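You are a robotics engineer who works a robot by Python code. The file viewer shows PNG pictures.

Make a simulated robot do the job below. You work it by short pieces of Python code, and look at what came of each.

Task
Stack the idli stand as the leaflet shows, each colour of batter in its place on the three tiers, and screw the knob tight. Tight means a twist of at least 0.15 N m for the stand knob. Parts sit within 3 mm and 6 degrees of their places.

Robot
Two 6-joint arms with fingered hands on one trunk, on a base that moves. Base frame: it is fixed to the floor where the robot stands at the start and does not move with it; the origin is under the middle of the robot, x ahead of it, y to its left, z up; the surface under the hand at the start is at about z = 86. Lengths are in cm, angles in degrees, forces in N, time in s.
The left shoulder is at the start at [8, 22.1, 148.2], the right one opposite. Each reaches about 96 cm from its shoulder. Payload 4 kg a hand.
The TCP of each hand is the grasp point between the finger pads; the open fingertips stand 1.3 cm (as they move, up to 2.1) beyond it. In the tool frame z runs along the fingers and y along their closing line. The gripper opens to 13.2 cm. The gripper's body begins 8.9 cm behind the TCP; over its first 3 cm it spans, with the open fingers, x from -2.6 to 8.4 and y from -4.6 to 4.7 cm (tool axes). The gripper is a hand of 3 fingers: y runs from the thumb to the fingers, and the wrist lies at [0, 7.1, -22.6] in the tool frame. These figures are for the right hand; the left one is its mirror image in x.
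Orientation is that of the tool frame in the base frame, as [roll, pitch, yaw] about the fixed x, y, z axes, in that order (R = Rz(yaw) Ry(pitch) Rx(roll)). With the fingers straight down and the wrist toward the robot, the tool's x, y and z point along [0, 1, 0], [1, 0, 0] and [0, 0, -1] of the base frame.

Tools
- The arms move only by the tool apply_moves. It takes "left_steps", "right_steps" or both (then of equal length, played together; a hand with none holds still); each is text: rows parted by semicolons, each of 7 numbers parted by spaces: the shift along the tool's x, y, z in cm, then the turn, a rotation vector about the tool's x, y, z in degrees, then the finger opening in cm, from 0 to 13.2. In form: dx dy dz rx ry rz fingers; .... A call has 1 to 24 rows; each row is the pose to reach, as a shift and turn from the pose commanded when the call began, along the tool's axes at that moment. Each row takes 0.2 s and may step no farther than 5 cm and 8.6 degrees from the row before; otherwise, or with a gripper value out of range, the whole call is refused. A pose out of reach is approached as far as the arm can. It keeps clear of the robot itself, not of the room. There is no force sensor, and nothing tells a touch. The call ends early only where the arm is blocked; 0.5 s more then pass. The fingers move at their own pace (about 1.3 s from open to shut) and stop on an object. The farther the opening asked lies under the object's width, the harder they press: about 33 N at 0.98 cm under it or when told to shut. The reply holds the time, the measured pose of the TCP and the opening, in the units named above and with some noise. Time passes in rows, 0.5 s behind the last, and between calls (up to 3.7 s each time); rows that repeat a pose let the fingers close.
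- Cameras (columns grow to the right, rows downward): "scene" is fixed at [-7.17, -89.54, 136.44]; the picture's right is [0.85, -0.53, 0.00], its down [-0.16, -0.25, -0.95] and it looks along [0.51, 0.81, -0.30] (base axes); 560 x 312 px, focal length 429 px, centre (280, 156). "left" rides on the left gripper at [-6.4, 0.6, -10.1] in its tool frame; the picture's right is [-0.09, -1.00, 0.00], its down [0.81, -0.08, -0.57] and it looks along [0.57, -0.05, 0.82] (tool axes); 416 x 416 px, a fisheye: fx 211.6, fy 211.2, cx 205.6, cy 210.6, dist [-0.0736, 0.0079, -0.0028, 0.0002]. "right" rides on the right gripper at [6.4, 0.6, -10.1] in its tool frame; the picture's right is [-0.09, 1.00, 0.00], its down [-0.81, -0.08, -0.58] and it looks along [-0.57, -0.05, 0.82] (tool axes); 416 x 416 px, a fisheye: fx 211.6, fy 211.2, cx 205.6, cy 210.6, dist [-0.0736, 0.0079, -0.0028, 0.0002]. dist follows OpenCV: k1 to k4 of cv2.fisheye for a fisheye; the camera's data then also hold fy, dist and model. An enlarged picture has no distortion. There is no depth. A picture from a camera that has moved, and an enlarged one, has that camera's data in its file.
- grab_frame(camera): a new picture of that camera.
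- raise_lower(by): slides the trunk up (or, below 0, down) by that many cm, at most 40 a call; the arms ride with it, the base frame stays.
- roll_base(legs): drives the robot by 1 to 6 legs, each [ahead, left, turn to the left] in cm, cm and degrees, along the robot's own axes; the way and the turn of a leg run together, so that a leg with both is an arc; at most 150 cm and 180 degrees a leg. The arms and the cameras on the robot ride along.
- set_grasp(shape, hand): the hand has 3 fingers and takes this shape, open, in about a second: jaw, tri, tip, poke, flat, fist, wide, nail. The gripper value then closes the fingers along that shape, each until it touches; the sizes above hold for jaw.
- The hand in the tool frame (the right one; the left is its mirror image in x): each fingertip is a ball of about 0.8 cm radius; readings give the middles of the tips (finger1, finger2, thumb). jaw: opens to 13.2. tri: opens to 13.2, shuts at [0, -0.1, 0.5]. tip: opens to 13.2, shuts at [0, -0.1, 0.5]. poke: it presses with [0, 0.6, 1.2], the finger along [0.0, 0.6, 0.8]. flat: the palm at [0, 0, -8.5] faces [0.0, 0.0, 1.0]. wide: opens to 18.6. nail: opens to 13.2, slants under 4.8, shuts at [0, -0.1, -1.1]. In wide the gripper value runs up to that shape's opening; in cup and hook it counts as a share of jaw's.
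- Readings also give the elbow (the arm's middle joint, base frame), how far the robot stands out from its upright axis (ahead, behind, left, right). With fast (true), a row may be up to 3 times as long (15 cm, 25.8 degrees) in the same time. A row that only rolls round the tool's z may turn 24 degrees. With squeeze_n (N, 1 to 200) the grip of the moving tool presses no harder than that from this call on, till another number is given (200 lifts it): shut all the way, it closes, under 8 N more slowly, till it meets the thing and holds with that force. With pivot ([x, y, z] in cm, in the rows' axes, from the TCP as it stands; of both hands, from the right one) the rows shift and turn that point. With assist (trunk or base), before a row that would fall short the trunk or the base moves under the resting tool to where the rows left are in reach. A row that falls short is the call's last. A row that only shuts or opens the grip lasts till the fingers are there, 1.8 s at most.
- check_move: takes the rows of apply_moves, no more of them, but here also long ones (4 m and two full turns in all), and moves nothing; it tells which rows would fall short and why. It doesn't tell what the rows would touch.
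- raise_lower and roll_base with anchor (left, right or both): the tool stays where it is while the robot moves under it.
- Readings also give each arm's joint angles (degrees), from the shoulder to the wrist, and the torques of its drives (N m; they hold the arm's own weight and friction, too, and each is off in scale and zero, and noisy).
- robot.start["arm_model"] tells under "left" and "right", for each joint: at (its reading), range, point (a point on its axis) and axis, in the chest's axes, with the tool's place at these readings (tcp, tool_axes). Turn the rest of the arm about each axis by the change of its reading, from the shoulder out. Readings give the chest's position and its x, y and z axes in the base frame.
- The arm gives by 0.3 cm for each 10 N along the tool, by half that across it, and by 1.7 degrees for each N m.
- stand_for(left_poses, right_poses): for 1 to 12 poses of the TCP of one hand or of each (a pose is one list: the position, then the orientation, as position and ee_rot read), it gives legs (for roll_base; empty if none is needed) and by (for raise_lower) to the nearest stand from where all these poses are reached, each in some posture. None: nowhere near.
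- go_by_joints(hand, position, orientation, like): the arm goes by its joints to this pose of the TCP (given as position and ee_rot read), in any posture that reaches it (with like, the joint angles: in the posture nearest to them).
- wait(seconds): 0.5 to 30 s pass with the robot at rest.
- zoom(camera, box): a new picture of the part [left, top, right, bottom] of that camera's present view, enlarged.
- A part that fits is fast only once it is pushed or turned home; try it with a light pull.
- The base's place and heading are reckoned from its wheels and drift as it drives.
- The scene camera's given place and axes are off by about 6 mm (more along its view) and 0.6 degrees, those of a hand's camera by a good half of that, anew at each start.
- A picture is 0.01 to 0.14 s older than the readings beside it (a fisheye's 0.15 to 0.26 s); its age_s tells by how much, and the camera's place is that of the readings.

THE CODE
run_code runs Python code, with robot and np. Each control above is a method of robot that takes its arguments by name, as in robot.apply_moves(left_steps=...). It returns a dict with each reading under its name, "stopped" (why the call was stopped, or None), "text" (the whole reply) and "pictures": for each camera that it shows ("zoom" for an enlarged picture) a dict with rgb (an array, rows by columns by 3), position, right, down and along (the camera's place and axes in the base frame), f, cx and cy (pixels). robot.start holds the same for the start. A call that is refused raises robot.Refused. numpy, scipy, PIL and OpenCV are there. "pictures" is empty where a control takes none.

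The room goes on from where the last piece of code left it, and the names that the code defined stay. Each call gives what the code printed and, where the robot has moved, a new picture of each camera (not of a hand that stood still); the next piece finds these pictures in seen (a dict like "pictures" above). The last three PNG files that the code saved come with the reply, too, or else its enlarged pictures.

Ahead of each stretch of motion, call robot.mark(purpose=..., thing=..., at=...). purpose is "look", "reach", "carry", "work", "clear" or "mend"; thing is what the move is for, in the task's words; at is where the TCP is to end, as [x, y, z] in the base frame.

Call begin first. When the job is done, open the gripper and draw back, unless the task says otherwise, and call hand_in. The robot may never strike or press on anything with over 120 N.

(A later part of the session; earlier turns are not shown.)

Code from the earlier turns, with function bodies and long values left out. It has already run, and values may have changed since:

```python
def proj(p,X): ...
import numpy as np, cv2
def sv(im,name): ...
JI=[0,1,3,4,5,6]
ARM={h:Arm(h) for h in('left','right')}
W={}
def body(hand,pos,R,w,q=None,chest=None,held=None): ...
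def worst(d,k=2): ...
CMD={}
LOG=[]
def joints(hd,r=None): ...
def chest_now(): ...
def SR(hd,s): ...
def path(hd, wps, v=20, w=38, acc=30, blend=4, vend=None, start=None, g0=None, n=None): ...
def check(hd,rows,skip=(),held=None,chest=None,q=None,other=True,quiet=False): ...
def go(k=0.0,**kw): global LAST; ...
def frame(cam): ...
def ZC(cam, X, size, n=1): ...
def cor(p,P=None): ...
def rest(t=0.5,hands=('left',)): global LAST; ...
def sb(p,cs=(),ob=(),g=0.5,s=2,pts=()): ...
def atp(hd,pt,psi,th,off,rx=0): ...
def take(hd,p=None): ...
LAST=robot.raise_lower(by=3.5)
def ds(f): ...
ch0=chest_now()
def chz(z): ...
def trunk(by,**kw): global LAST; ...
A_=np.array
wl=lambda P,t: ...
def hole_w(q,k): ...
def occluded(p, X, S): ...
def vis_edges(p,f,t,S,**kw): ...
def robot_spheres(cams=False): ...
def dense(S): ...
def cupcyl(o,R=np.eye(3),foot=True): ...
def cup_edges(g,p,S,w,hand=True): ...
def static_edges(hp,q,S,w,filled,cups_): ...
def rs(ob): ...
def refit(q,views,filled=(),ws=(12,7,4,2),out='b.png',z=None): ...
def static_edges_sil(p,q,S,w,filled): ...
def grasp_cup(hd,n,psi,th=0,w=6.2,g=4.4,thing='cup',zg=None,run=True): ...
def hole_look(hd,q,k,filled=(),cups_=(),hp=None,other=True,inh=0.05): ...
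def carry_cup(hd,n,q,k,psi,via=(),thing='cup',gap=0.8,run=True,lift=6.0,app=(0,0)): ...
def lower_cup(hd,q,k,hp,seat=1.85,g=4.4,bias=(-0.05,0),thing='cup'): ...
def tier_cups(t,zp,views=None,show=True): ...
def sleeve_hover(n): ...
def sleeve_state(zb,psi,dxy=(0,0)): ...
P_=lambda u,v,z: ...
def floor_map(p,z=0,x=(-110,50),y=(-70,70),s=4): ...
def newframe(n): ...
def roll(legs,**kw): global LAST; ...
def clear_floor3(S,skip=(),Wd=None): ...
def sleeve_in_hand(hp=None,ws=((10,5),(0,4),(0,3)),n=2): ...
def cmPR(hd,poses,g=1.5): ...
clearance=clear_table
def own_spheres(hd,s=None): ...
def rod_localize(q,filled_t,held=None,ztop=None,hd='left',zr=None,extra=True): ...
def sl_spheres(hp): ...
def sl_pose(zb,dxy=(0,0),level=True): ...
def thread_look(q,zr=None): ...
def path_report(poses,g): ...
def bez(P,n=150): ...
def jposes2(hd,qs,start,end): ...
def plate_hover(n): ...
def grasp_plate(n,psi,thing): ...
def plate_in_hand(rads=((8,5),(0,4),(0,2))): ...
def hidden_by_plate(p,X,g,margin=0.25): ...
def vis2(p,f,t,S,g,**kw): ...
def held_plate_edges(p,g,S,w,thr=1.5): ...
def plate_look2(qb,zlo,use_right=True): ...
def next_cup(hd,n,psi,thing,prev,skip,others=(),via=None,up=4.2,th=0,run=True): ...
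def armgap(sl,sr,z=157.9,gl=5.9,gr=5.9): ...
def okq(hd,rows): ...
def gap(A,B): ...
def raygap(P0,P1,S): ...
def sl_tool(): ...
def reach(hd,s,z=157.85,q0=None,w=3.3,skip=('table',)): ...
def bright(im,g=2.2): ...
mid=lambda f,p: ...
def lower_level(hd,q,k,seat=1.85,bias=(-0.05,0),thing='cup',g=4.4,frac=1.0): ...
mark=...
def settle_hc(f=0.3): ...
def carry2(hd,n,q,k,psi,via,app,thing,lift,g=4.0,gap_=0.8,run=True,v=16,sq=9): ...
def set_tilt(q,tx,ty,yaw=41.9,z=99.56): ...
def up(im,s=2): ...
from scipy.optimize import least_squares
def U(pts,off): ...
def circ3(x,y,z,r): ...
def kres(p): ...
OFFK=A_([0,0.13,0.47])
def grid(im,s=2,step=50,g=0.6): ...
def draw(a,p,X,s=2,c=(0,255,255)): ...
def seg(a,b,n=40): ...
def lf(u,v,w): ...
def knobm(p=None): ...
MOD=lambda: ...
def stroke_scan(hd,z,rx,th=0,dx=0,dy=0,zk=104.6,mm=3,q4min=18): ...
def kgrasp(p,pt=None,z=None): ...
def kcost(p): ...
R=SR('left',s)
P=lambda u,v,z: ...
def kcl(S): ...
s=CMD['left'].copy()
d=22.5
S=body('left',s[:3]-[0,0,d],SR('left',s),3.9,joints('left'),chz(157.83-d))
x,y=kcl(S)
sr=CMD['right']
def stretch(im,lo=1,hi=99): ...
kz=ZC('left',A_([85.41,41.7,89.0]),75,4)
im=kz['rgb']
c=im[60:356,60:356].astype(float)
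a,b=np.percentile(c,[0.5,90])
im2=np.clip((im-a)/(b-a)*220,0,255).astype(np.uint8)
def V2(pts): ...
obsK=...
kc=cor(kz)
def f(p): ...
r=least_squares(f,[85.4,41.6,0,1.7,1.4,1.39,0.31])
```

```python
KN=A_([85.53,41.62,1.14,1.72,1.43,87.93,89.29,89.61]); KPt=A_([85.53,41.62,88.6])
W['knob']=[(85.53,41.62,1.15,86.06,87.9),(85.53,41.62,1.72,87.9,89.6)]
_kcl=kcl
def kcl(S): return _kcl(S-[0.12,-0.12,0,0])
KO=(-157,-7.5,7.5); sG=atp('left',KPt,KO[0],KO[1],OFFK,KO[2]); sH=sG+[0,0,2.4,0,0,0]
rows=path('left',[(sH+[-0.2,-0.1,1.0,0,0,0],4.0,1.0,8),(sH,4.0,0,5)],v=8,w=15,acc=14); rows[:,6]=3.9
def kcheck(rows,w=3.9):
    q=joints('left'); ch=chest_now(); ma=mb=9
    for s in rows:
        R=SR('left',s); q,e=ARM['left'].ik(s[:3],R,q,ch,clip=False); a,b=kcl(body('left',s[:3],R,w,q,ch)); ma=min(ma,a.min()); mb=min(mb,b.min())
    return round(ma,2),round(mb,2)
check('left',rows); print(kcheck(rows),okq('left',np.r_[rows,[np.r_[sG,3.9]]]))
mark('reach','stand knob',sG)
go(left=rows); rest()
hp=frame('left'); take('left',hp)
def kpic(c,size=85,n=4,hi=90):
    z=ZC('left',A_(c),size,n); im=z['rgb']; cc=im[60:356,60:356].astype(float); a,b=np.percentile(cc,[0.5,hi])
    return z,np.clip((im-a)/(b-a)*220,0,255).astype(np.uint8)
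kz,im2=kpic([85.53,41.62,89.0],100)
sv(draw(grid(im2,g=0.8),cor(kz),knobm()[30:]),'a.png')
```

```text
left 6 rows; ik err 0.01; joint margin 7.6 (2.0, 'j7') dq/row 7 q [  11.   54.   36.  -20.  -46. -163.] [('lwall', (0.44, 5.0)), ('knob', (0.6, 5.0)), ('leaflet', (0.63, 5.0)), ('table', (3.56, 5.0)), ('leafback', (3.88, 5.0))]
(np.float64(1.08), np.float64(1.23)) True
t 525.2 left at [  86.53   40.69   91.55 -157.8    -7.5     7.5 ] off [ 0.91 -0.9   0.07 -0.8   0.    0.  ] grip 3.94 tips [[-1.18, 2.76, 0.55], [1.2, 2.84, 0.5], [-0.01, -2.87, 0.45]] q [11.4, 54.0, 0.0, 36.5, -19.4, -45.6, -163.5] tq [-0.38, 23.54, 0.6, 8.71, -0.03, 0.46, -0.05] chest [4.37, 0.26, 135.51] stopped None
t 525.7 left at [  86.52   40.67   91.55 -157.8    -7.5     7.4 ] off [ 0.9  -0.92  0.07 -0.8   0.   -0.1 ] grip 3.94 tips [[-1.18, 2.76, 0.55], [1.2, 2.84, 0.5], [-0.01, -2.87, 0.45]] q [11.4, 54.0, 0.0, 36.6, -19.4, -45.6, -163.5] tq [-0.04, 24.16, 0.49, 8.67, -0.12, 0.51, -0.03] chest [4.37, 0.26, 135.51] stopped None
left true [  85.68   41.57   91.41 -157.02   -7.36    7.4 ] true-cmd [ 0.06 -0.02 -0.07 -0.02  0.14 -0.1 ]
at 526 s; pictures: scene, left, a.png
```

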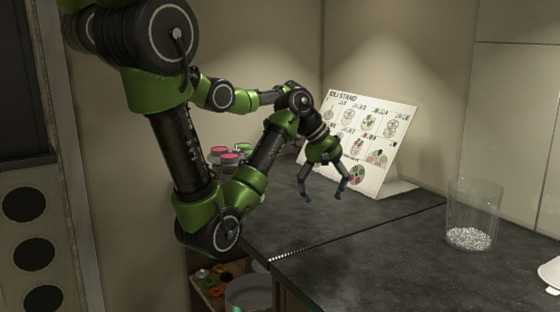

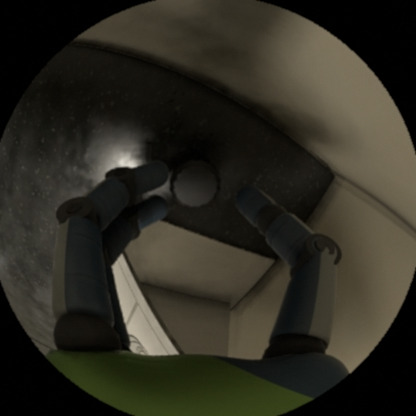

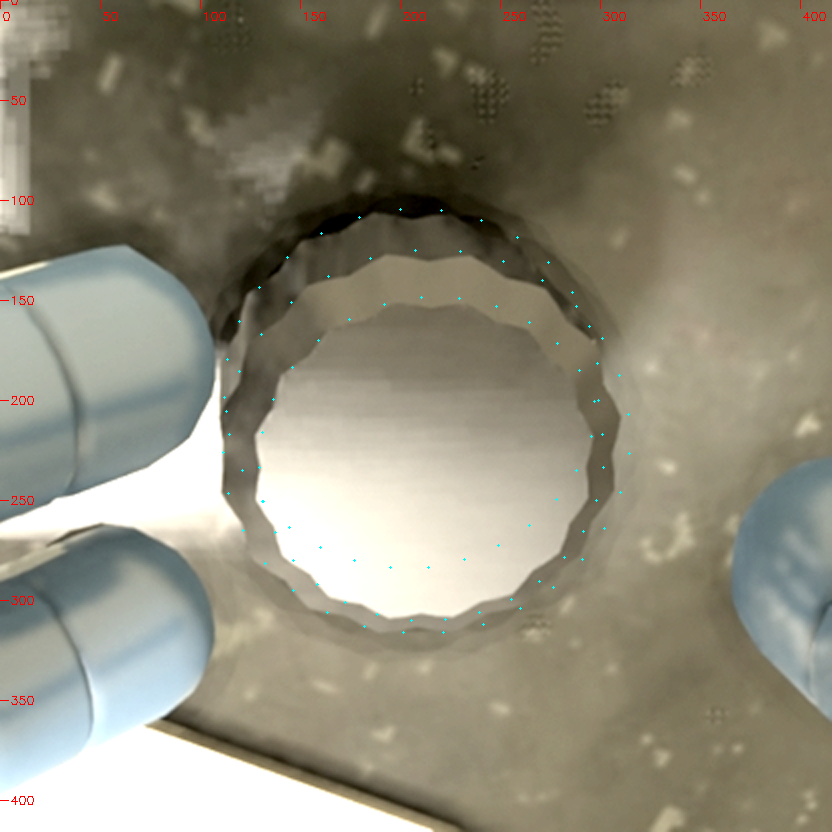

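```python
import inspect
print(ds(kpic)); print(ds(go)); print(ds(rest))
print(sG, KPt, OFFK)
rows=path('left',[(sG,3.9,0,8)])
print(rows if not isinstance(rows,tuple) else rows)
```

```text
ZC + NULL 'left' A_ + NULL c () size, n () =z, z 'rgb' =im, im 60 356 60 356 astype + NULL|self float () =cc np percentile + NULL|self cc 0.5 hi () =a, b z np clip + NULL|self im, a - b, a - / 220 * 0 255 () astype + NULL|self np uint8 ()
('left', 'right') hd =hd, hd kw hd np array + NULL|self kw pop + NULL|self hd () () =hs =hd max + NULL <code object <genexpr> at 0x7fcd78202c30, file "<string>", line 76> hs values + NULL|self () () () =N hs =hd np r_ hs, hd np repeat + NULL|self hs, hd -1 None N len + NULL hs, hd () - 0 () hs, hd range + NULL 0 N 24 () =i robot apply_moves () hs items + NULL|self () hd v =hd, v hd '_steps' + fmt + NULL hd, v i, i 24 + () =v =hd kw () =r, r =LAST LOG append + NULL|self r () hs items + NULL|self () =hd, v v, i i 24 + -1 None 6 copy + NULL|self () CMD hd float + NULL v, i i 24 + -1 6 () GRIP hd report + NULL r, hd () r 'stopped' print + NULL r 'text' () RuntimeError + NULL 'stopped' () k sync + NULL r tuple + NULL hs () k () r =hd =v =hd
robot wait + NULL|self t ('seconds',) () =LAST hands =hd report + NULL LAST hd () LAST
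[  85.62   41.59   89.08 -157.     -7.5     7.5 ] [85.53 41.62 88.6 ] [0.   0.13 0.47]
[[  85.67   41.58   90.86 -157.01   -7.39    7.42    3.9 ]
 [  85.63   41.58   89.63 -157.     -7.47    7.48    3.9 ]
 [  85.62   41.59   89.08 -157.     -7.5     7.5     3.9 ]]
at 526 s; pictures: none, as the robot has not moved
```

```python
from PIL import Image
for c in ['left','scene']:
    p=robot.grab_frame(camera=c)['pictures'][c]
    im=Image.fromarray(p['rgb']); im=im.resize((im.width*2,im.height*2),Image.LANCZOS); im.save(f'/tmp/now_{c}.png')
```

```text
at 526 s; pictures: now_left.png, now_scene.png
```

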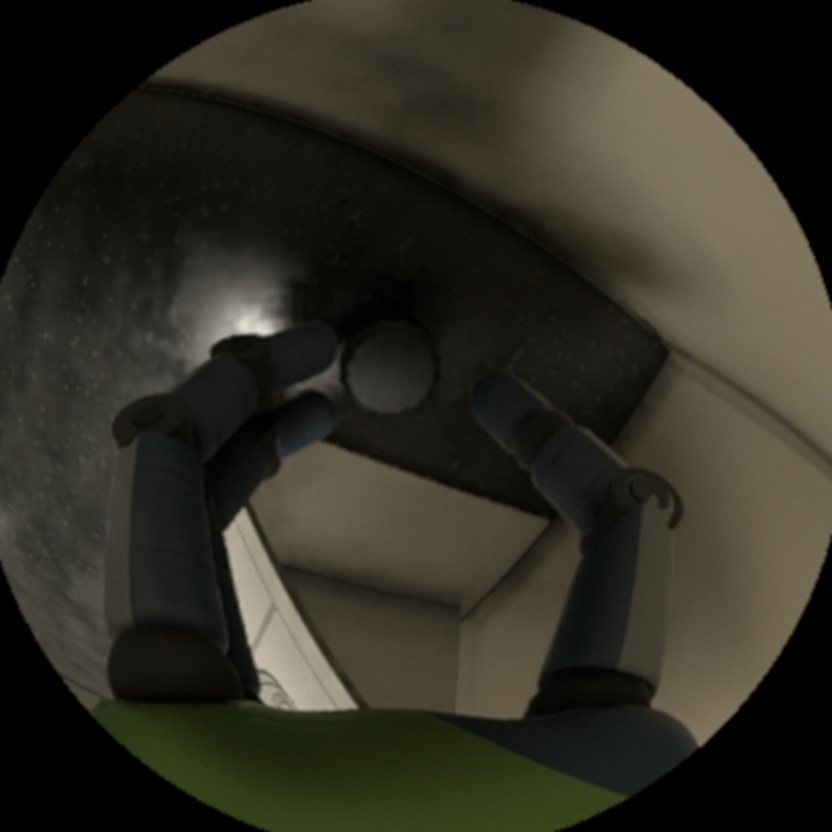

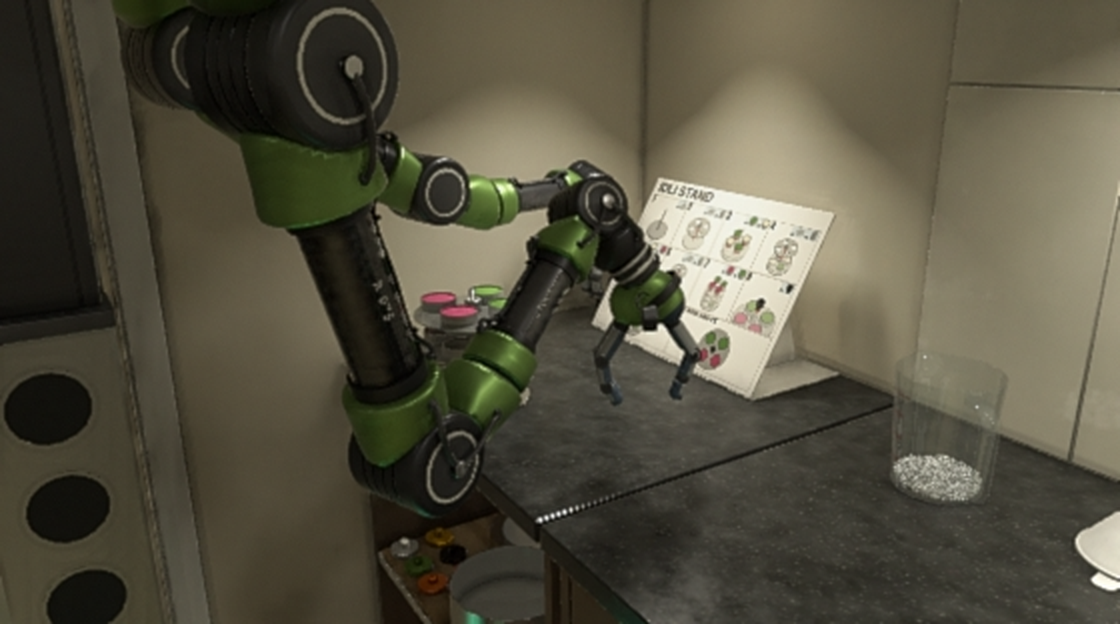

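```python
rows=path('left',[(sG,3.9,0,8)])
mark('reach','stand knob',sG)
r=go(left=rows)
rest(0.5)
z=kpic([85.53,41.62,89.0],size=110)
print(type(z))
print(LAST['left_position'],LAST['left_ee_rot'],LAST['left_joint torques'])
```

```text
t 526.7 left at [  86.35   40.72   89.12 -157.7    -7.8     7.8 ] off [ 0.73 -0.87  0.04 -0.7  -0.3   0.3 ] grip 3.94 tips [[-1.18, 2.76, 0.55], [1.2, 2.84, 0.5], [-0.01, -2.87, 0.45]] q [11.4, 54.7, 0.0, 31.1, -21.6, -41.0, -160.9] tq [-0.62, 23.9, 0.56, 8.83, -0.22, 0.56, 0.05] chest [4.37, 0.26, 135.51] stopped None
t 527.2 left at [  86.36   40.7    89.1  -157.7    -7.8     7.8 ] off [ 0.74 -0.89  0.02 -0.7  -0.3   0.3 ] grip 3.94 tips [[-1.18, 2.76, 0.55], [1.2, 2.84, 0.5], [-0.01, -2.87, 0.45]] q [11.3, 54.6, 0.0, 31.2, -21.6, -41.0, -160.9] tq [0.0, 23.86, 0.59, 8.72, -0.15, 0.46, -0.06] chest [4.37, 0.26, 135.51] stopped None
<class 'tuple'>
[86.36, 40.7, 89.1] [-172.2, 7.8, -67.7] [0.0, 23.86, 0.59, 8.72, -0.15, 0.46, -0.06]
at 527 s; pictures: scene, left, 2062_zoom.png, 2063_zoom.png, 2064_zoom.png
```

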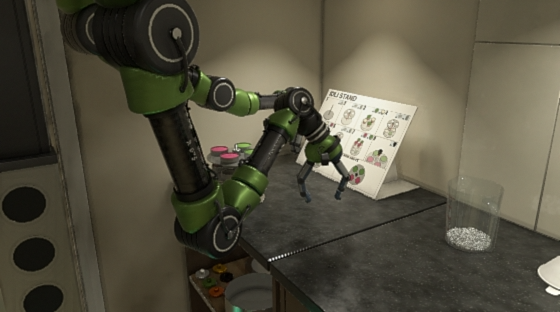

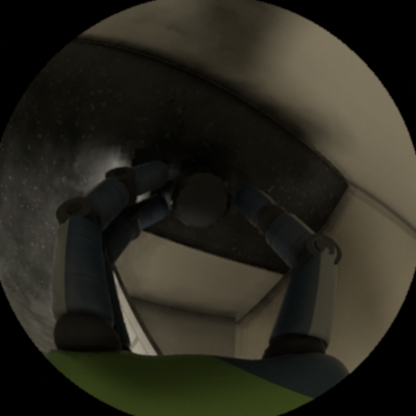

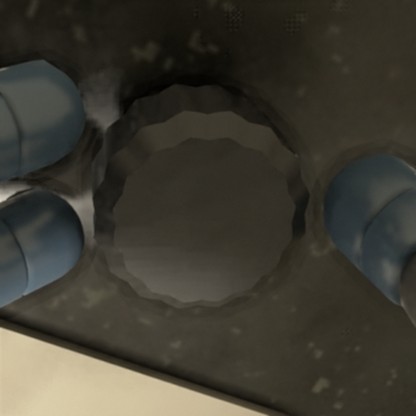

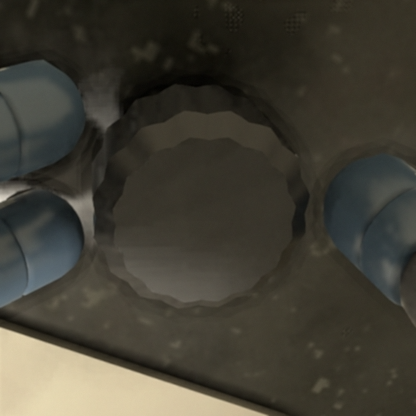

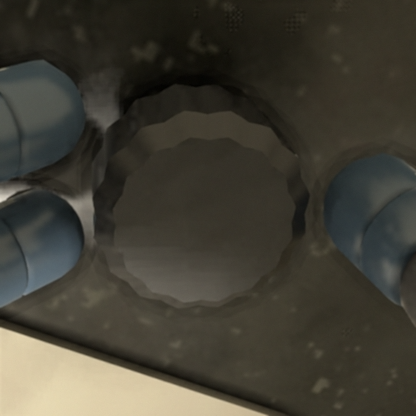

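```python
print(ds(knobm)); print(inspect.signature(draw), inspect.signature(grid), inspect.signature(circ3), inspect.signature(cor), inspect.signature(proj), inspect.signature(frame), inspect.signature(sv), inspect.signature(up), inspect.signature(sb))
print(ds(draw)); print(ds(cor)); print(ds(take)); print(ds(frame)); print(ds(SR))
```

```text
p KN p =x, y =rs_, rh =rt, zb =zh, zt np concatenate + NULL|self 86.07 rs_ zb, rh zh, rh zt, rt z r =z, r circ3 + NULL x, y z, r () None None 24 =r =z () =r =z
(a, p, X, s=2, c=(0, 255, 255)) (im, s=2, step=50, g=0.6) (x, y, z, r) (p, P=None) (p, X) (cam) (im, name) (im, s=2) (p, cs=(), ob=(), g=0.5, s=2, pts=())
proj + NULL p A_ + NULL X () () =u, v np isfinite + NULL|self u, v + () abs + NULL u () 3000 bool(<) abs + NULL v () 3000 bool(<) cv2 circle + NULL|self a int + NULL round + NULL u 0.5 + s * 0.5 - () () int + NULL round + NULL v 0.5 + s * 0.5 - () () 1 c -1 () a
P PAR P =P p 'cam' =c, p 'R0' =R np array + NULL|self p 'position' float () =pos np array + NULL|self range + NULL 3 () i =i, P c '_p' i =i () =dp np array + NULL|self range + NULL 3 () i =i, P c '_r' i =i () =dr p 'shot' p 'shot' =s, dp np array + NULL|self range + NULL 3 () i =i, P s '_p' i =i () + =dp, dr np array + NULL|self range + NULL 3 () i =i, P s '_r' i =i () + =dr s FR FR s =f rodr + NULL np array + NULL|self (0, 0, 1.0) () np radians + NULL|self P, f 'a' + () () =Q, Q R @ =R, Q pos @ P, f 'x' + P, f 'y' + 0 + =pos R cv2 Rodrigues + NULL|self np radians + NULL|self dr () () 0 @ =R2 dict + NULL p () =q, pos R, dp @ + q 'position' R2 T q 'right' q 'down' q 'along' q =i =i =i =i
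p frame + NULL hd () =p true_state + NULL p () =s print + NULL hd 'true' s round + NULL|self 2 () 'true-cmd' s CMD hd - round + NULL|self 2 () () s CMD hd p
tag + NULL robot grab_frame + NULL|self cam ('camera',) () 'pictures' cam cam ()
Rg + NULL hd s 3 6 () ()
at 527 s; pictures: none, as the robot has not moved
```

```python
zz,im=z
pc=cor(zz) if 'shot' in zz or 'cam' in zz else zz
print(zz.keys())
a=up(im,2).copy()
for X in knobm(): draw(a,cor(zz),X,2)
S=CMD['left']; R=SR('left',S)
for t in LAST['left_fingertips']:
    X=S[:3]+R@A_(t); print(X.round(2)); draw(a,cor(zz),X,2,(255,0,0))
sv(a,'k.png')
```

```text
dict_keys(['position', 'right', 'down', 'along', 'f', 'cx', 'cy', 'age_s', 'rgb', 'cam', 'shot', 'R0'])
Traceback (most recent call last):
  File "code301", line 5, in <module>
    for X in knobm(): draw(a,cor(zz),X,2)
                      ~~~~^^^^^^^^^^^^^^^
  File "code282", line 9, in draw
    for u,v in proj(p,A_(X)):
        ^^^
TypeError: cannot unpack non-iterable numpy.float64 object
at 527 s; pictures: none, as the robot has not moved
```

```python
a=up(im,2).copy()
draw(a,cor(zz),knobm(),2)
S=CMD['left']; R=SR('left',S)
TT=[S[:3]+R@A_(t) for t in LAST['left_fingertips']]
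print(np.round(TT,2)); draw(a,cor(zz),TT,2,(255,0,0))
sv(a,'k.png')
```

```text
[[82.66 41.73 88.34]
 [83.51 39.52 88.06]
 [88.28 42.74 89.01]]
at 527 s; pictures: k.png
```

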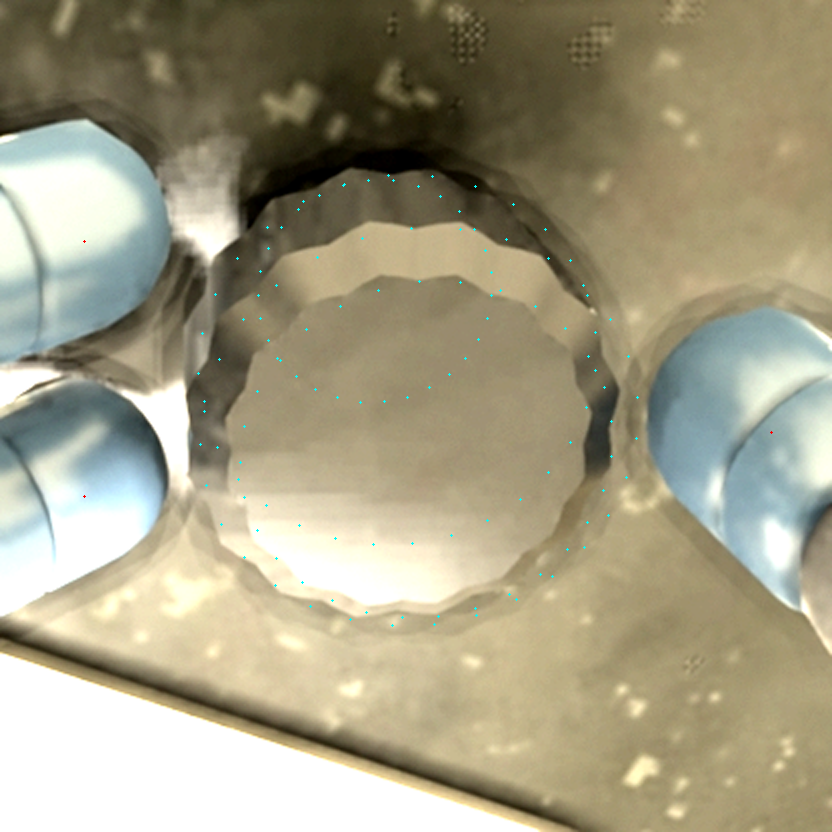

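```python
s1=CMD['left'].copy(); d=A_([np.cos(np.radians(s1[3])),np.sin(np.radians(s1[3])),0]); s1[:3]+=0.15*d
rows=np.array([np.r_[s1,3.9],np.r_[s1,2.0]])
mark('reach','stand knob',s1)
r=go(left=rows,squeeze_n=14)
rest(0.5)
zz,im=kpic([85.45,41.6,89.0],size=110)
a=up(im,2).copy(); draw(a,cor(zz),knobm(),2)
S=CMD['left']; R=SR('left',S)
TT=[S[:3]+R@A_(t) for t in LAST['left_fingertips']]
print(np.round(TT,2)); draw(a,cor(zz),TT,2,(255,0,0))
sv(a,'k.png')
```

```text
t 528.5 left at [  86.29   40.77   89.08 -157.7    -7.7     7.7 ] off [ 0.81 -0.76  0.   -0.7  -0.2   0.2 ] grip 2.73 tips [[-1.21, 2.02, 0.54], [1.22, 2.2, 0.48], [-0.02, -2.14, 0.41]] q [11.4, 54.2, 0.0, 31.9, -21.4, -41.3, -161.1] tq [-0.08, 23.22, 0.54, 8.12, -0.06, 0.31, -0.01] chest [4.36, 0.26, 135.52] stopped None
t 529.0 left at [  86.29   40.76   89.08 -157.7    -7.8     7.8 ] off [ 0.81 -0.77  0.   -0.7  -0.3   0.3 ] grip 2.73 tips [[-1.21, 2.02, 0.54], [1.22, 2.2, 0.48], [-0.02, -2.14, 0.41]] q [11.4, 54.2, 0.0, 31.9, -21.4, -41.3, -161.2] tq [-0.01, 23.08, 0.57, 8.02, -0.11, 0.35, -0.01] chest [4.36, 0.26, 135.52] stopped None
[[83.19 41.98 88.44]
 [83.96 39.68 88.16]
 [87.47 42.41 88.96]]
at 529 s; pictures: scene, left, k.png
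```

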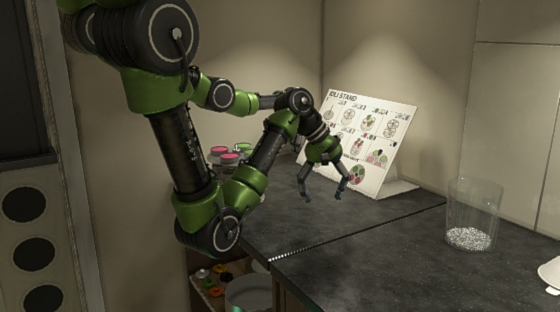

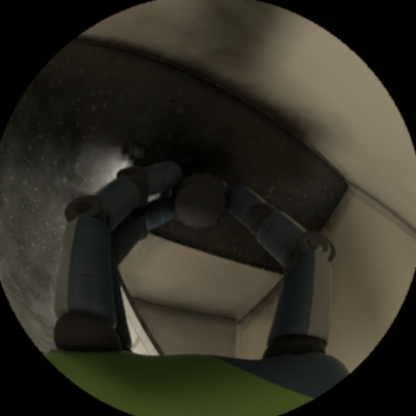

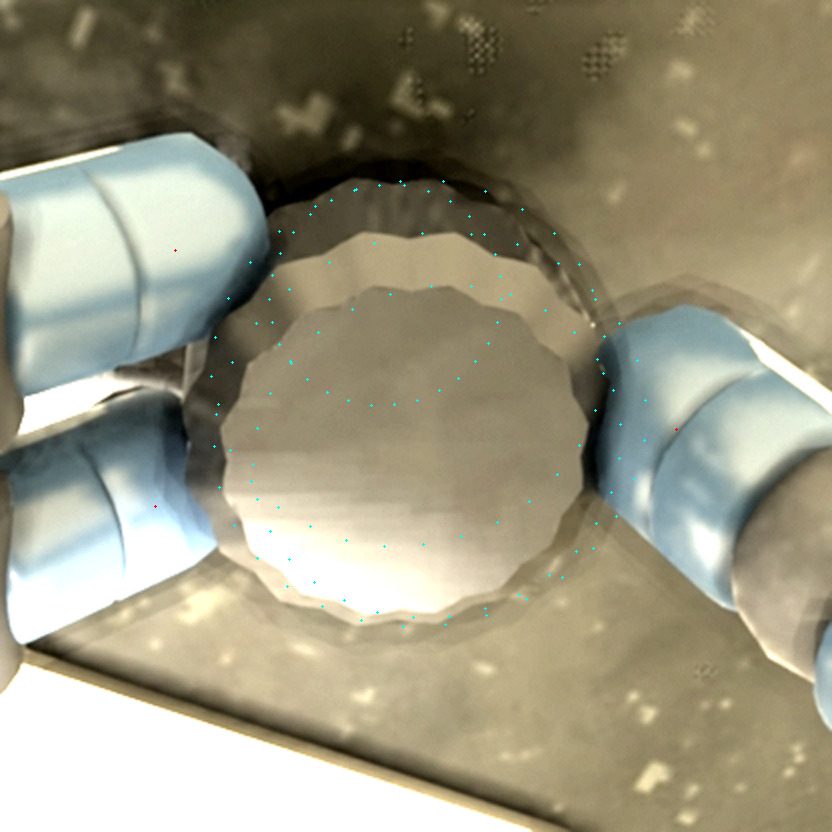

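```python
hpK0=frame('left'); SK0=CMD['left'].copy(); zK0=(zz,im)
s2=CMD['left'].copy(); s2[:3]+=[-0.15,-0.05,2.0]
rows=path('left',[(s2,2.0,0,5)]); rows[:,6]=2.0
print(rows.round(2)); print(kcheck(rows,2.73))
mark('carry','stand knob',s2)
r=go(left=rows)
rest(0.5)
zz,im=kpic(A_([85.45,41.6,89.0])+s2[:3]-SK0[:3],size=110)
a=up(im,2).copy(); 
sv(np.hstack([zK0[1],im]),'k.png')
```

```text
[[  85.44   41.52   89.63 -157.     -7.5     7.5     2.  ]
 [  85.37   41.49   90.52 -157.     -7.5     7.5     2.  ]
 [  85.33   41.48   91.08 -157.     -7.5     7.5     2.  ]]
(np.float64(1.16), np.float64(0.94))
t 530.2 left at [  85.98   40.59   91.14 -157.7    -7.8     7.8 ] off [ 0.65 -0.89  0.06 -0.7  -0.3   0.3 ] grip 2.73 tips [[-1.21, 2.02, 0.54], [1.22, 2.2, 0.48], [-0.02, -2.14, 0.41]] q [11.3, 52.1, 0.0, 39.5, -19.5, -46.4, -163.8] tq [-0.23, 24.13, 0.61, 8.63, -0.12, 0.44, 0.01] chest [4.37, 0.26, 135.51] stopped None
t 530.7 left at [  85.99   40.59   91.15 -157.7    -7.8     7.8 ] off [ 0.66 -0.89  0.07 -0.7  -0.3   0.3 ] grip 2.73 tips [[-1.21, 2.02, 0.54], [1.22, 2.2, 0.48], [-0.02, -2.14, 0.41]] q [11.3, 52.1, 0.0, 39.5, -19.5, -46.4, -163.7] tq [-0.03, 24.34, 0.61, 8.48, -0.16, 0.56, 0.0] chest [4.36, 0.26, 135.51] stopped None
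at 531 s; pictures: scene, left, k.png
```

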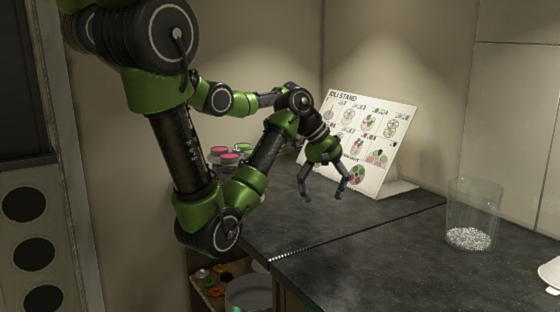

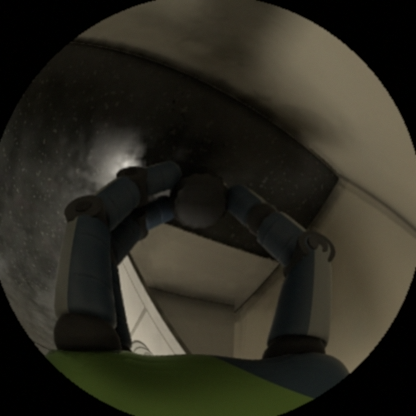

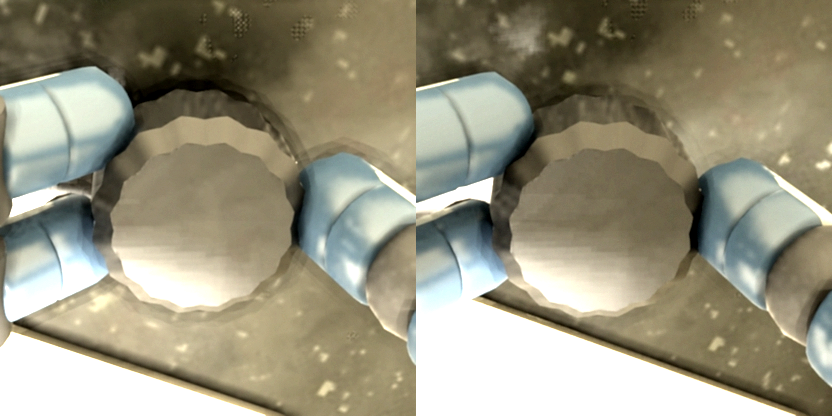

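```python
for j in robot.start['arm_model']['left']['joints'] if 'joints' in robot.start['arm_model']['left'] else []: print(j)
print(robot.start['arm_model']['left'] if 'joints' not in robot.start['arm_model']['left'] else '')
print(ds(stroke_scan)); print(ds(reach)); print(ds(check)); print(ds(trunk)); print(ds(roll))
```

```text
{'at': [0.0, 36.61, 0.0, 62.85, 0.0, -110.64, 0.0], 'range': [[-107.0, 107.0], [-66.0, 124.0], [0.0, 0.0], [2.0, 147.0], [-164.0, 164.0], [-115.0, 115.0], [-172.0, 172.0]], 'point': [[7.37, 22.04, 10.41], [7.41, 22.04, 0.05], [14.16, 22.05, -8.95], [32.93, 22.05, -27.69], [44.36, 22.05, -29.59], [67.29, 22.05, -25.67], [65.96, 22.05, -32.54]], 'axis': [[-0.0039, -0.0003, 1.0], [0.0, -1.0, -0.0003], [0.0, 0.0, 0.0], [0.0, -1.0, -0.0003], [-0.9857, 0.0, -0.1683], [0.0, -1.0, -0.0003], [0.19, -0.0003, 0.9818]], 'slides': [False, False, False, False, False, False, False], 'tcp': [72.06, 22.06, -48.83], 'tool_axes': [[0.0, 1.0, 0.0003], [0.8742, -0.0001, 0.4855], [0.4855, 0.0003, -0.8742]]}
chz + NULL z () =ch =okp range + NULL -180 180 5 () =psi atp + NULL hd 45.92 dx - 18.62 dy - zk psi, th OFFK rx () =s SR + NULL hd, s () =R ARM hd any + NULL|self s None 3 R, ch () =q q ARM hd margin + NULL|self q () min + NULL|self () mm bool(>=) q 2 q4min bool(>=) okp append + NULL|self psi () rng + NULL okp ()
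ARM hd ik + NULL|self s None 3 SR + NULL hd, s () q0 joints + NULL hd () q0 chz + NULL z () False ('clip',) () =q, e round + NULL e 2 () round + NULL ARM hd margin + NULL|self q () min + NULL|self () 1 () q round + NULL|self 0 () worst + NULL clearance + NULL body + NULL hd, s None 3 SR + NULL hd, s () w, q chz + NULL z () () skip () 2 ()
chest chest_now + NULL () chest =chest q joints + NULL hd () q =q 1000000000.0 =wm =wc 0 =we None =wj 0 =dq hd 'right' bool(==) 'left' 'right' =od other True body + NULL od CMD od None 3 SR + NULL od CMD od () GRIP od joints + NULL od () chest_now + NULL () () other =So np array + NULL|self zip + NULL rows None -1 rows 1 None () p0 p1 a =p0 =p1 p0, p0 p1 + 2 / =a a =a =p1 =p0 rows -1 + () =rr enumerate + NULL rr () =i =s SR + NULL hd s () =R ARM hd ik + NULL|self s None 3 R q, chest False ('clip',) () =q1 =e max + NULL we e () =we i max + NULL dq np abs + NULL|self q1 q - () max + NULL|self () 2 * () =dq q1 =q ARM hd margin + NULL|self q () =m m min + NULL|self () wm bool(<) m min + NULL|self () =wm i 2 / 'j%d' JI m argmin + NULL|self () 1 + % =wj body + NULL hd s None 3 R max + NULL s 6 held held 0 0 () q, chest () =S clearance + NULL S skip () =c So So False np linalg norm + NULL|self S None None None None 3 So None None None None 3 - -1 ('axis',) () S None None None 3 - So None None None 3 - min + NULL|self () c 'arm' held held 1 np r_ s None 3 0.7 R None None 2 * + 0 + =Hs clearance + NULL Hs tuple + NULL skip () ('table',) + () items + NULL|self () =k =vv vv c 'held-' k + So So False np linalg norm + NULL|self Hs None None None None 3 So None None None None 3 - -1 ('axis',) () Hs None None None 3 - So None None None 3 - min + NULL|self () c 'held-arm' c items + NULL|self () =k =vv k wc vv wc k 0 bool(<) round + NULL float + NULL vv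 () 2 () i 2 / wc k quiet print + NULL hd len + NULL rows () 'rows; ik err %.2f; joint margin %.1f' we, wm % wj 'dq/row %.0f' dq % 'q' q round + NULL|self 0 () sorted + NULL wc items + NULL|self () <code object <lambda> at 0x7fcd78183ad0, file "<string>", line 63> ('key',) () None 5 () q, we wm, wc =a =p1 =p0
np array + NULL|self LAST 'chest position' () =c0 robot raise_lower () 'by' by kw () =r, r =LAST LOG append + NULL|self r () r 'chest position' 2 c0 2 - =d ('left', 'right') =hd kw get + NULL|self 'anchor' () hd 'both' CMD hd 2 d += report + NULL r, hd () r 'stopped' print + NULL r 'text' () RuntimeError + NULL 'stopped' () r
robot roll_base () 'legs' legs kw () =r, r =LAST LOG append + NULL|self r () print + NULL 't' r 't' 'base' r 'robot x, y, heading' 'stopped' r 'stopped' () r 'stopped' print + NULL r 'text' () RuntimeError + NULL 'stopped' () r
at 531 s; pictures: none, as the robot has not moved
```

```python
print(ds(chz)); print(ds(chest_now)); print(ds(joints)); print(list(W.keys()) if hasattr(W,'keys') else W)
print(ds(clearance))
```

```text
np r_ ch0 None 2 z 0.3 -
np array + NULL|self LAST 'chest position' () (0.17, 0, -0.3) +
np array + NULL|self r LAST hd '_joint angles' + () JI
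['rod', 'base', 'knob', 'glass', 'sl', 'P1', '1BL', '1BR', '1FR', '1FL', 'sl2', 'P2', '2FL', '2BR', '2FR', '2BL', 'sl3', 'P3', '3FL', '3BR', '3FR', '3BL']
Wd W Wd =Wd S None None None 3 S None None 3 =P =r =out Wd items + NULL|self () =n, cs n, skip min + NULL P r <code object <genexpr> at 0x7fcd77998160, file "<string>", line 45> cs () () out, n 48.6 0.012 P None None 0 36 - * - P None None 1 - r - min + NULL|self () out 'lwall' 98.1 P None None 0 - r - min + NULL|self () out 'bwall' 'table' skip sd_box + NULL P np array + NULL|self 75.5 0 ZT0 10 - () np eye + NULL|self 3 () np array + NULL|self (40, 200, 10) () () r - min + NULL|self () out 'table' sd_box + NULL P np array + NULL|self (87, 15.9, 99.3) () _RL np array + NULL|self (0.25, 21.3, 15.3) () () r - min + NULL|self () out 'leaflet' sd_box + NULL P np array + NULL|self (89, 15.9, 86.1) () np eye + NULL|self 3 () np array + NULL|self (9.3, 21.3, 0.25) () () r - min + NULL|self () out 'leafback' out
at 531 s; pictures: none, as the robot has not moved
```

```python
print(ch0, chest_now(), LAST['chest position'], CMD['left'], LAST['left_position'])
def sweep(hd,ch,th=0,rx=0,zk=104.6,mm=2,step=5,q4min=8,rod=(45.92,18.62),p0=-120,verbose=False):
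    s=atp(hd,[rod[0],rod[1],zk],p0,th,OFFK,rx)
    qs=ARM[hd].ik(s[:3],SR(hd,s),A_([0,40,60,-30,-80,-120.]),ch,clip=False)
    q0,e=qs
    out={}
    for sg in (1,-1):
        q=q0.copy(); psi=p0
        while abs(psi)<=185:
            s=atp(hd,[rod[0],rod[1],zk],psi,th,OFFK,rx)
            q1,e=ARM[hd].ik(s[:3],SR(hd,s),q,ch,clip=False)
            m=ARM[hd].margin(q1)
            if verbose: print(psi,q1.round(0),round(e,2))
            if e>0.05 or m.min()<mm or q1[2]<q4min: 
                out[sg]=(psi-sg*step,'e' if e>0.05 else ('q4' if q1[2]<q4min else 'j%d'%(JI[m.argmin()]+1))); break
            q=q1; psi+=sg*step
        else: out[sg]=(psi,'-')
    return out[-1],out[1]
c=chest_now()
for th in (0,5,8):
  for dx in (0,-10,-14,-16,-18,-20,-21,-22,-23,-24,-26):
    print(th,dx,sweep('left',A_([c[0]+dx,c[1],158.4]),th=th))
```

```text
[  4.36  -0.12 158.09] [  4.53   0.26 135.21] [4.36, 0.26, 135.51] [  85.33   41.48   91.08 -157.     -7.5     7.5 ] [85.99, 40.59, 91.15]
0 0 ((-175, 'j7'), (-95, 'j6'))
0 -10 ((-175, 'j7'), (-85, 'j6'))
0 -14 ((-175, 'j7'), (-85, 'j6'))
0 -16 ((-175, 'j7'), (-80, 'j6'))
0 -18 ((-175, 'j7'), (-75, 'j6'))
0 -20 ((-175, 'j7'), (-70, 'j6'))
0 -21 ((-175, 'j7'), (-70, 'j6'))
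0 -22 ((-175, 'j7'), (-65, 'j6'))
0 -23 ((-175, 'j7'), (-60, 'j6'))
0 -24 ((-175, 'j7'), (-55, 'j6'))
0 -26 ((-175, 'j7'), (-50, 'e'))
5 0 ((-175, 'j7'), (-90, 'j6'))
5 -10 ((-175, 'j7'), (-85, 'j6'))
5 -14 ((-175, 'j7'), (-80, 'j6'))
5 -16 ((-175, 'j7'), (-75, 'j6'))
5 -18 ((-170, 'j7'), (-75, 'j6'))
5 -20 ((-170, 'j7'), (-70, 'j6'))
5 -21 ((-170, 'j7'), (-65, 'j6'))
5 -22 ((-170, 'j7'), (-65, 'j6'))
5 -23 ((-170, 'j7'), (-60, 'j6'))
5 -24 ((-170, 'j7'), (-55, 'j6'))
5 -26 ((-170, 'j7'), (-35, 'e'))
8 0 ((-175, 'j7'), (-85, 'j6'))
8 -10 ((-170, 'j7'), (-80, 'j6'))
8 -14 ((-170, 'j7'), (-75, 'j6'))
8 -16 ((-170, 'j7'), (-75, 'j6'))
8 -18 ((-170, 'j7'), (-70, 'j6'))
8 -20 ((-170, 'j7'), (-70, 'j6'))
8 -21 ((-170, 'j7'), (-65, 'j6'))
8 -22 ((-170, 'j7'), (-65, 'j6'))
8 -23 ((-170, 'j7'), (-60, 'j6'))
8 -24 ((-170, 'j7'), (-55, 'j6'))
8 -26 ((-170, 'j7'), (-30, 'e'))
at 531 s; pictures: none, as the robot has not moved
```

```python
print(sweep('left',A_([c[0]-22,c[1],158.4]),th=0,step=15,mm=-60,verbose=True))
```

```text
-120 [ -10.   24.   75.  -37.  -85. -111.] 0.0
-105 [-11.  27.  70. -40. -93. -98.] 0.01
-90 [ -11.   31.   64.  -40. -101.  -85.] 0.01
-75 [ -10.   34.   58.  -38. -108.  -72.] 0.01
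-60 [  -9.   38.   53.  -33. -114.  -58.] 0.01
-45 [  -8.   41.   47.  -26. -119.  -43.] 0.01
-30 [  -7.   43.   42.  -18. -122.  -28.] 0.01
-15 [  -5.   45.   39.   -8. -124.  -12.] 0.01
0 [  -3.   45.   39.    3. -124.    4.] 0.01
15 [  -2.   44.   41.   13. -123.   20.] 0.01
30 [  -0.   42.   45.   22. -121.   36.] 0.01
45 [   1.   39.   50.   30. -117.   51.] 0.01
60 [   2.   36.   56.   36. -111.   65.] 0.01
75 [   3.   33.   61.   39. -105.   79.] 0.01
90 [  3.  29.  67.  40. -97.  92.] 0.01
105 [  3.  26.  72.  39. -89. 104.] 0.01
120 [  3.  23.  77.  35. -81. 118.] 0.01
135 [  1.  20.  81.  29. -73. 132.] 0.01
150 [ -0.  19.  83.  20. -67. 148.] 0.0
165 [ -2.  18.  85.   9. -64. 166.] 0.0
180 [ -4.  17.  85.  -3. -63. 185.] 0.0
-120 [ -10.   24.   75.  -37.  -85. -111.] 0.0
-135 [ -10.   22.   79.  -32.  -77. -125.] 0.01
-150 [  -8.   19.   82.  -25.  -70. -140.] 0.01
-165 [  -6.   18.   84.  -15.  -65. -157.] 0.0
-180 [  -4.   17.   85.   -3.  -63. -175.] 0.0
((-195, '-'), (195, '-'))
at 531 s; pictures: none, as the robot has not moved
```

```python
for th in (0,4,6,8,10):
  for dx in (-24.5,-25,-25.5,-26,-26.5,-27,-27.5,-28,-28.5,-29,-29.5,-30):
    o=sweep('left',A_([c[0]+dx,c[1],158.4]),th=th,mm=1.5)
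    print(th,dx,o, '<<<' if o[1][0]>60 else '')
```

```text
0 -24.5 ((-175, 'j7'), (-25, 'e')) 
0 -25 ((-175, 'j7'), (-35, 'e')) 
0 -25.5 ((-175, 'j7'), (-45, 'e')) 
0 -26 ((-175, 'j7'), (-50, 'e')) 
0 -26.5 ((-175, 'j7'), (-55, 'e')) 
0 -27 ((-175, 'j7'), (-60, 'e')) 
0 -27.5 ((-175, 'j7'), (-65, 'e')) 
0 -28 ((-175, 'j7'), (-70, 'e')) 
0 -28.5 ((-175, 'j7'), (-75, 'e')) 
0 -29 ((-175, 'j7'), (-80, 'e')) 
0 -29.5 ((-175, 'j7'), (-85, 'e')) 
0 -30 ((-175, 'j7'), (-90, 'e')) 
4 -24.5 ((-175, 'j7'), (-50, 'j6')) 
4 -25 ((-175, 'j7'), (-25, 'e')) 
4 -25.5 ((-175, 'j7'), (-30, 'e')) 
4 -26 ((-175, 'j7'), (-40, 'e')) 
4 -26.5 ((-175, 'j7'), (-45, 'e')) 
4 -27 ((-175, 'j7'), (-50, 'e')) 
4 -27.5 ((-175, 'j7'), (-55, 'e')) 
4 -28 ((-175, 'j7'), (-60, 'e')) 
4 -28.5 ((-175, 'j7'), (-65, 'e')) 
4 -29 ((-175, 'j7'), (-70, 'e')) 
4 -29.5 ((-175, 'j7'), (-70, 'e')) 
4 -30 ((-175, 'j7'), (-75, 'e')) 
6 -24.5 ((-170, 'j7'), (-50, 'j6')) 
6 -25 ((-170, 'j7'), (-45, 'j6')) 
6 -25.5 ((-170, 'j7'), (-30, 'e')) 
6 -26 ((-170, 'j7'), (-35, 'e')) 
6 -26.5 ((-170, 'j7'), (-40, 'e')) 
6 -27 ((-170, 'j7'), (-45, 'e')) 
6 -27.5 ((-170, 'j7'), (-50, 'e')) 
6 -28 ((-170, 'j7'), (-55, 'e')) 
6 -28.5 ((-170, 'j7'), (-60, 'e')) 
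6 -29 ((-170, 'j7'), (-65, 'e')) 
6 -29.5 ((-170, 'j7'), (-65, 'e')) 
6 -30 ((-170, 'j7'), (-70, 'e')) 
8 -24.5 ((-170, 'j7'), (-50, 'j6')) 
8 -25 ((-170, 'j7'), (-45, 'j6')) 
8 -25.5 ((-170, 'j7'), (-25, 'e')) 
8 -26 ((-170, 'j7'), (-30, 'e')) 
8 -26.5 ((-170, 'j7'), (-35, 'e')) 
8 -27 ((-170, 'j7'), (-40, 'e')) 
8 -27.5 ((-170, 'j7'), (-45, 'e')) 
8 -28 ((-170, 'j7'), (-50, 'e')) 
8 -28.5 ((-170, 'j7'), (-55, 'e')) 
8 -29 ((-170, 'j7'), (-60, 'e')) 
8 -29.5 ((-170, 'j7'), (-60, 'e')) 
8 -30 ((-170, 'j7'), (-65, 'e')) 
10 -24.5 ((-170, 'j7'), (-50, 'j6')) 
10 -25 ((-170, 'j7'), (-50, 'j6')) 
10 -25.5 ((-170, 'j7'), (-25, 'e')) 
10 -26 ((-170, 'j7'), (-30, 'e')) 
10 -26.5 ((-170, 'j7'), (-35, 'e')) 
10 -27 ((-170, 'j7'), (-40, 'e')) 
10 -27.5 ((-170, 'j7'), (-45, 'e')) 
10 -28 ((-170, 'j7'), (-45, 'e')) 
10 -28.5 ((-170, 'j7'), (-50, 'e')) 
10 -29 ((-170, 'j7'), (-55, 'e')) 
10 -29.5 ((-170, 'j7'), (-60, 'e')) 
10 -30 ((-170, 'j7'), (-60, 'e'))
at 531 s; pictures: none, as the robot has not moved
```

```python
print(SR('left',A_([0,0,0,0,0,10.])).round(2))
for rx in (-4,-6,-8,-10,-12):
  ok_=[]
  for dx in np.arange(-20,-32,-0.5):
    o=sweep('left',A_([c[0]+dx,c[1],158.4]),rx=rx,mm=1.5)
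    ok_.append((dx,o[0][0],o[1][0]))
  print(rx,[(float(a),b,c_) for a,b,c_ in ok_])
```

```text
[[ 0.    0.98 -0.17]
 [ 1.    0.    0.  ]
 [ 0.   -0.17 -0.98]]
-4 [(-20.0, -175, -70), (-20.5, -175, -70), (-21.0, -175, -65), (-21.5, -175, -65), (-22.0, -175, -65), (-22.5, -175, -60), (-23.0, -175, -60), (-23.5, -175, -55), (-24.0, -175, -55), (-24.5, -175, -50), (-25.0, -175, -45), (-25.5, -175, -30), (-26.0, -175, 165), (-26.5, -175, -30), (-27.0, -175, -40), (-27.5, -175, -50), (-28.0, -175, -60), (-28.5, -175, -65), (-29.0, -175, -70), (-29.5, -175, -75), (-30.0, -175, -85), (-30.5, -175, -90), (-31.0, -175, -95), (-31.5, -175, -100)]
-6 [(-20.0, -175, -70), (-20.5, -175, -65), (-21.0, -175, -65), (-21.5, -175, -65), (-22.0, -175, -60), (-22.5, -175, -60), (-23.0, -175, -60), (-23.5, -175, -55), (-24.0, -175, -55), (-24.5, -175, -50), (-25.0, -175, -45), (-25.5, -175, -40), (-26.0, -175, -25), (-26.5, -175, 165), (-27.0, -175, -15), (-27.5, -175, -35), (-28.0, -175, -45), (-28.5, -175, -55), (-29.0, -175, -65), (-29.5, -175, -70), (-30.0, -175, -80), (-30.5, -175, -85), (-31.0, -175, -90), (-31.5, -175, -100)]
-8 [(-20.0, -175, -65), (-20.5, -175, -65), (-21.0, -175, -65), (-21.5, -175, -60), (-22.0, -175, -60), (-22.5, -175, -60), (-23.0, -175, -55), (-23.5, -175, -55), (-24.0, -175, -50), (-24.5, -175, -50), (-25.0, -175, -45), (-25.5, -175, -40), (-26.0, -175, -35), (-26.5, -175, -20), (-27.0, -175, 165), (-27.5, -175, 165), (-28.0, -175, -20), (-28.5, -175, -40), (-29.0, -175, -55), (-29.5, -175, -65), (-30.0, -175, -70), (-30.5, -175, -80), (-31.0, -175, -90), (-31.5, -175, -95)]
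-10 [(-20.0, -175, -65), (-20.5, -175, -65), (-21.0, -175, -65), (-21.5, -175, -60), (-22.0, -175, -60), (-22.5, -175, -60), (-23.0, -175, -55), (-23.5, -175, -55), (-24.0, -175, -50), (-24.5, -175, -50), (-25.0, -175, -45), (-25.5, -175, -40), (-26.0, -175, -35), (-26.5, -175, -30), (-27.0, -175, -10), (-27.5, -175, 165), (-28.0, -175, 165), (-28.5, -175, 165), (-29.0, -175, -30), (-29.5, -175, -50), (-30.0, -175, -65), (-30.5, -175, -75), (-31.0, -175, -85), (-31.5, -175, -95)]
-12 [(-20.0, -170, -65), (-20.5, -170, -60), (-21.0, -170, -60), (-21.5, -170, -60), (-22.0, -170, -60), (-22.5, -170, -55), (-23.0, -170, -55), (-23.5, -170, -50), (-24.0, -170, -50), (-24.5, -170, -45), (-25.0, -170, -45), (-25.5, -170, -40), (-26.0, -170, -35), (-26.5, -175, -30), (-27.0, -175, -20), (-27.5, -175, 165), (-28.0, -175, 165), (-28.5, -175, 165), (-29.0, -175, 165), (-29.5, -175, 165), (-30.0, -175, -40), (-30.5, -175, -60), (-31.0, -175, -80), (-31.5, -175, -95)]
at 531 s; pictures: none, as the robot has not moved
```

```python
for r in LOG[-14:]:
    print(r['t'],r['left_position'],r['left_ee_rot'],r['left_elbow'],r['chest position'],r['right_position'],r['robot x, y, heading'])
print(W['base'],W['rod'],W['knob'],W['P1'],W['P3'],W['3FL'])
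```

```text
493.4 [28.17, 24.94, 103.91] [-179.4, -14.0, -25.3] [-13.5, 27.12, 130.68] [3.93, 0.3, 157.96] [42.66, 14.48, 103.16] [3.8, 0.21, -1.0]
495.2 [28.17, 24.93, 103.92] [-179.4, -14.0, -25.3] [-13.5, 27.12, 130.68] [3.92, 0.3, 157.96] [42.38, 14.59, 100.98] [3.8, 0.21, -1.0]
496.9 [28.17, 24.93, 103.92] [-179.4, -14.1, -25.3] [-13.5, 27.12, 130.68] [3.92, 0.3, 157.96] [42.38, 14.59, 100.99] [3.8, 0.21, -1.0]
500.1 [28.17, 24.88, 103.83] [-179.4, -14.0, -25.3] [-13.5, 27.12, 130.68] [4.09, 0.37, 157.93] [52.17, -11.08, 94.77] [3.8, 0.21, -1.0]
504.2 [28.17, 24.87, 103.84] [-179.4, -14.0, -25.3] [-13.5, 27.12, 130.68] [4.1, 0.35, 157.93] [52.7, -10.99, 88.74] [3.8, 0.21, -1.0]
509.6 [28.22, 25.02, 103.84] [-179.4, -14.0, -25.3] [-13.35, 27.16, 130.92] [4.01, 0.41, 157.84] [50.8, 21.69, 103.38] [3.8, 0.21, -1.0]
511.7 [28.23, 25.03, 103.84] [-179.4, -14.0, -25.3] [-13.35, 27.16, 130.92] [4.01, 0.42, 157.84] [50.61, 21.59, 101.06] [3.8, 0.21, -1.0]
513.4 [28.22, 25.02, 103.84] [-179.4, -14.0, -25.3] [-13.34, 27.07, 130.81] [4.0, 0.41, 157.84] [50.65, 21.6, 101.08] [3.8, 0.21, -1.0]
518.7 [83.6, 39.29, 116.86] [-171.2, 7.8, -65.1] [40.99, 26.71, 134.33] [4.38, 0.26, 157.83] [54.18, -12.64, 118.29] [3.8, 0.21, -1.0]
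522.6 [83.58, 39.25, 94.4] [-171.2, 7.8, -65.1] [40.89, 26.9, 111.77] [4.33, 0.25, 135.52] [54.22, -12.49, 95.89] [3.8, 0.21, -1.0]
525.2 [86.53, 40.69, 91.55] [-172.5, 7.5, -67.8] [44.2, 27.93, 116.51] [4.37, 0.26, 135.51] [54.23, -12.68, 95.8] [3.8, 0.21, -1.0]
526.7 [86.35, 40.72, 89.12] [-172.2, 7.8, -67.7] [44.68, 27.96, 116.79] [4.37, 0.26, 135.51] [54.24, -12.68, 95.79] [3.8, 0.21, -1.0]
528.5 [86.29, 40.77, 89.08] [-172.3, 7.7, -67.7] [44.47, 28.01, 116.72] [4.36, 0.26, 135.52] [54.23, -12.69, 95.79] [3.8, 0.21, -1.0]
530.2 [85.98, 40.59, 91.14] [-172.2, 7.8, -67.7] [43.86, 27.97, 115.23] [4.37, 0.26, 135.51] [54.24, -12.68, 95.79] [3.8, 0.21, -1.0]
[(np.float64(45.90304718469831), np.float64(18.641190751331177), 8, 86.06, 86.43)] [(np.float64(45.90304718469831), np.float64(18.641190751331177), 0.5, 86.06, 101.1), (np.float64(45.90304718469831), np.float64(18.641190751331177), 0.3, 86.06, 103.1)] [(85.53, 41.62, 1.15, 86.06, 87.9), (85.53, 41.62, 1.72, 87.9, 89.6)] [(45.94, 18.63, 8.72, 89.3, 89.57), (45.94, 18.63, 1.2, 89.3, 91.55)] [(45.93, 18.62, 8.72, 99.3, 99.56), (45.93, 18.62, 1.2, 99.3, 101.5)] [(np.float64(42.35952146091847), np.float64(22.55436482960419), 2.65, np.float64(99.54), np.float64(101.34))]
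at 531 s; pictures: none, as the robot has not moved
```

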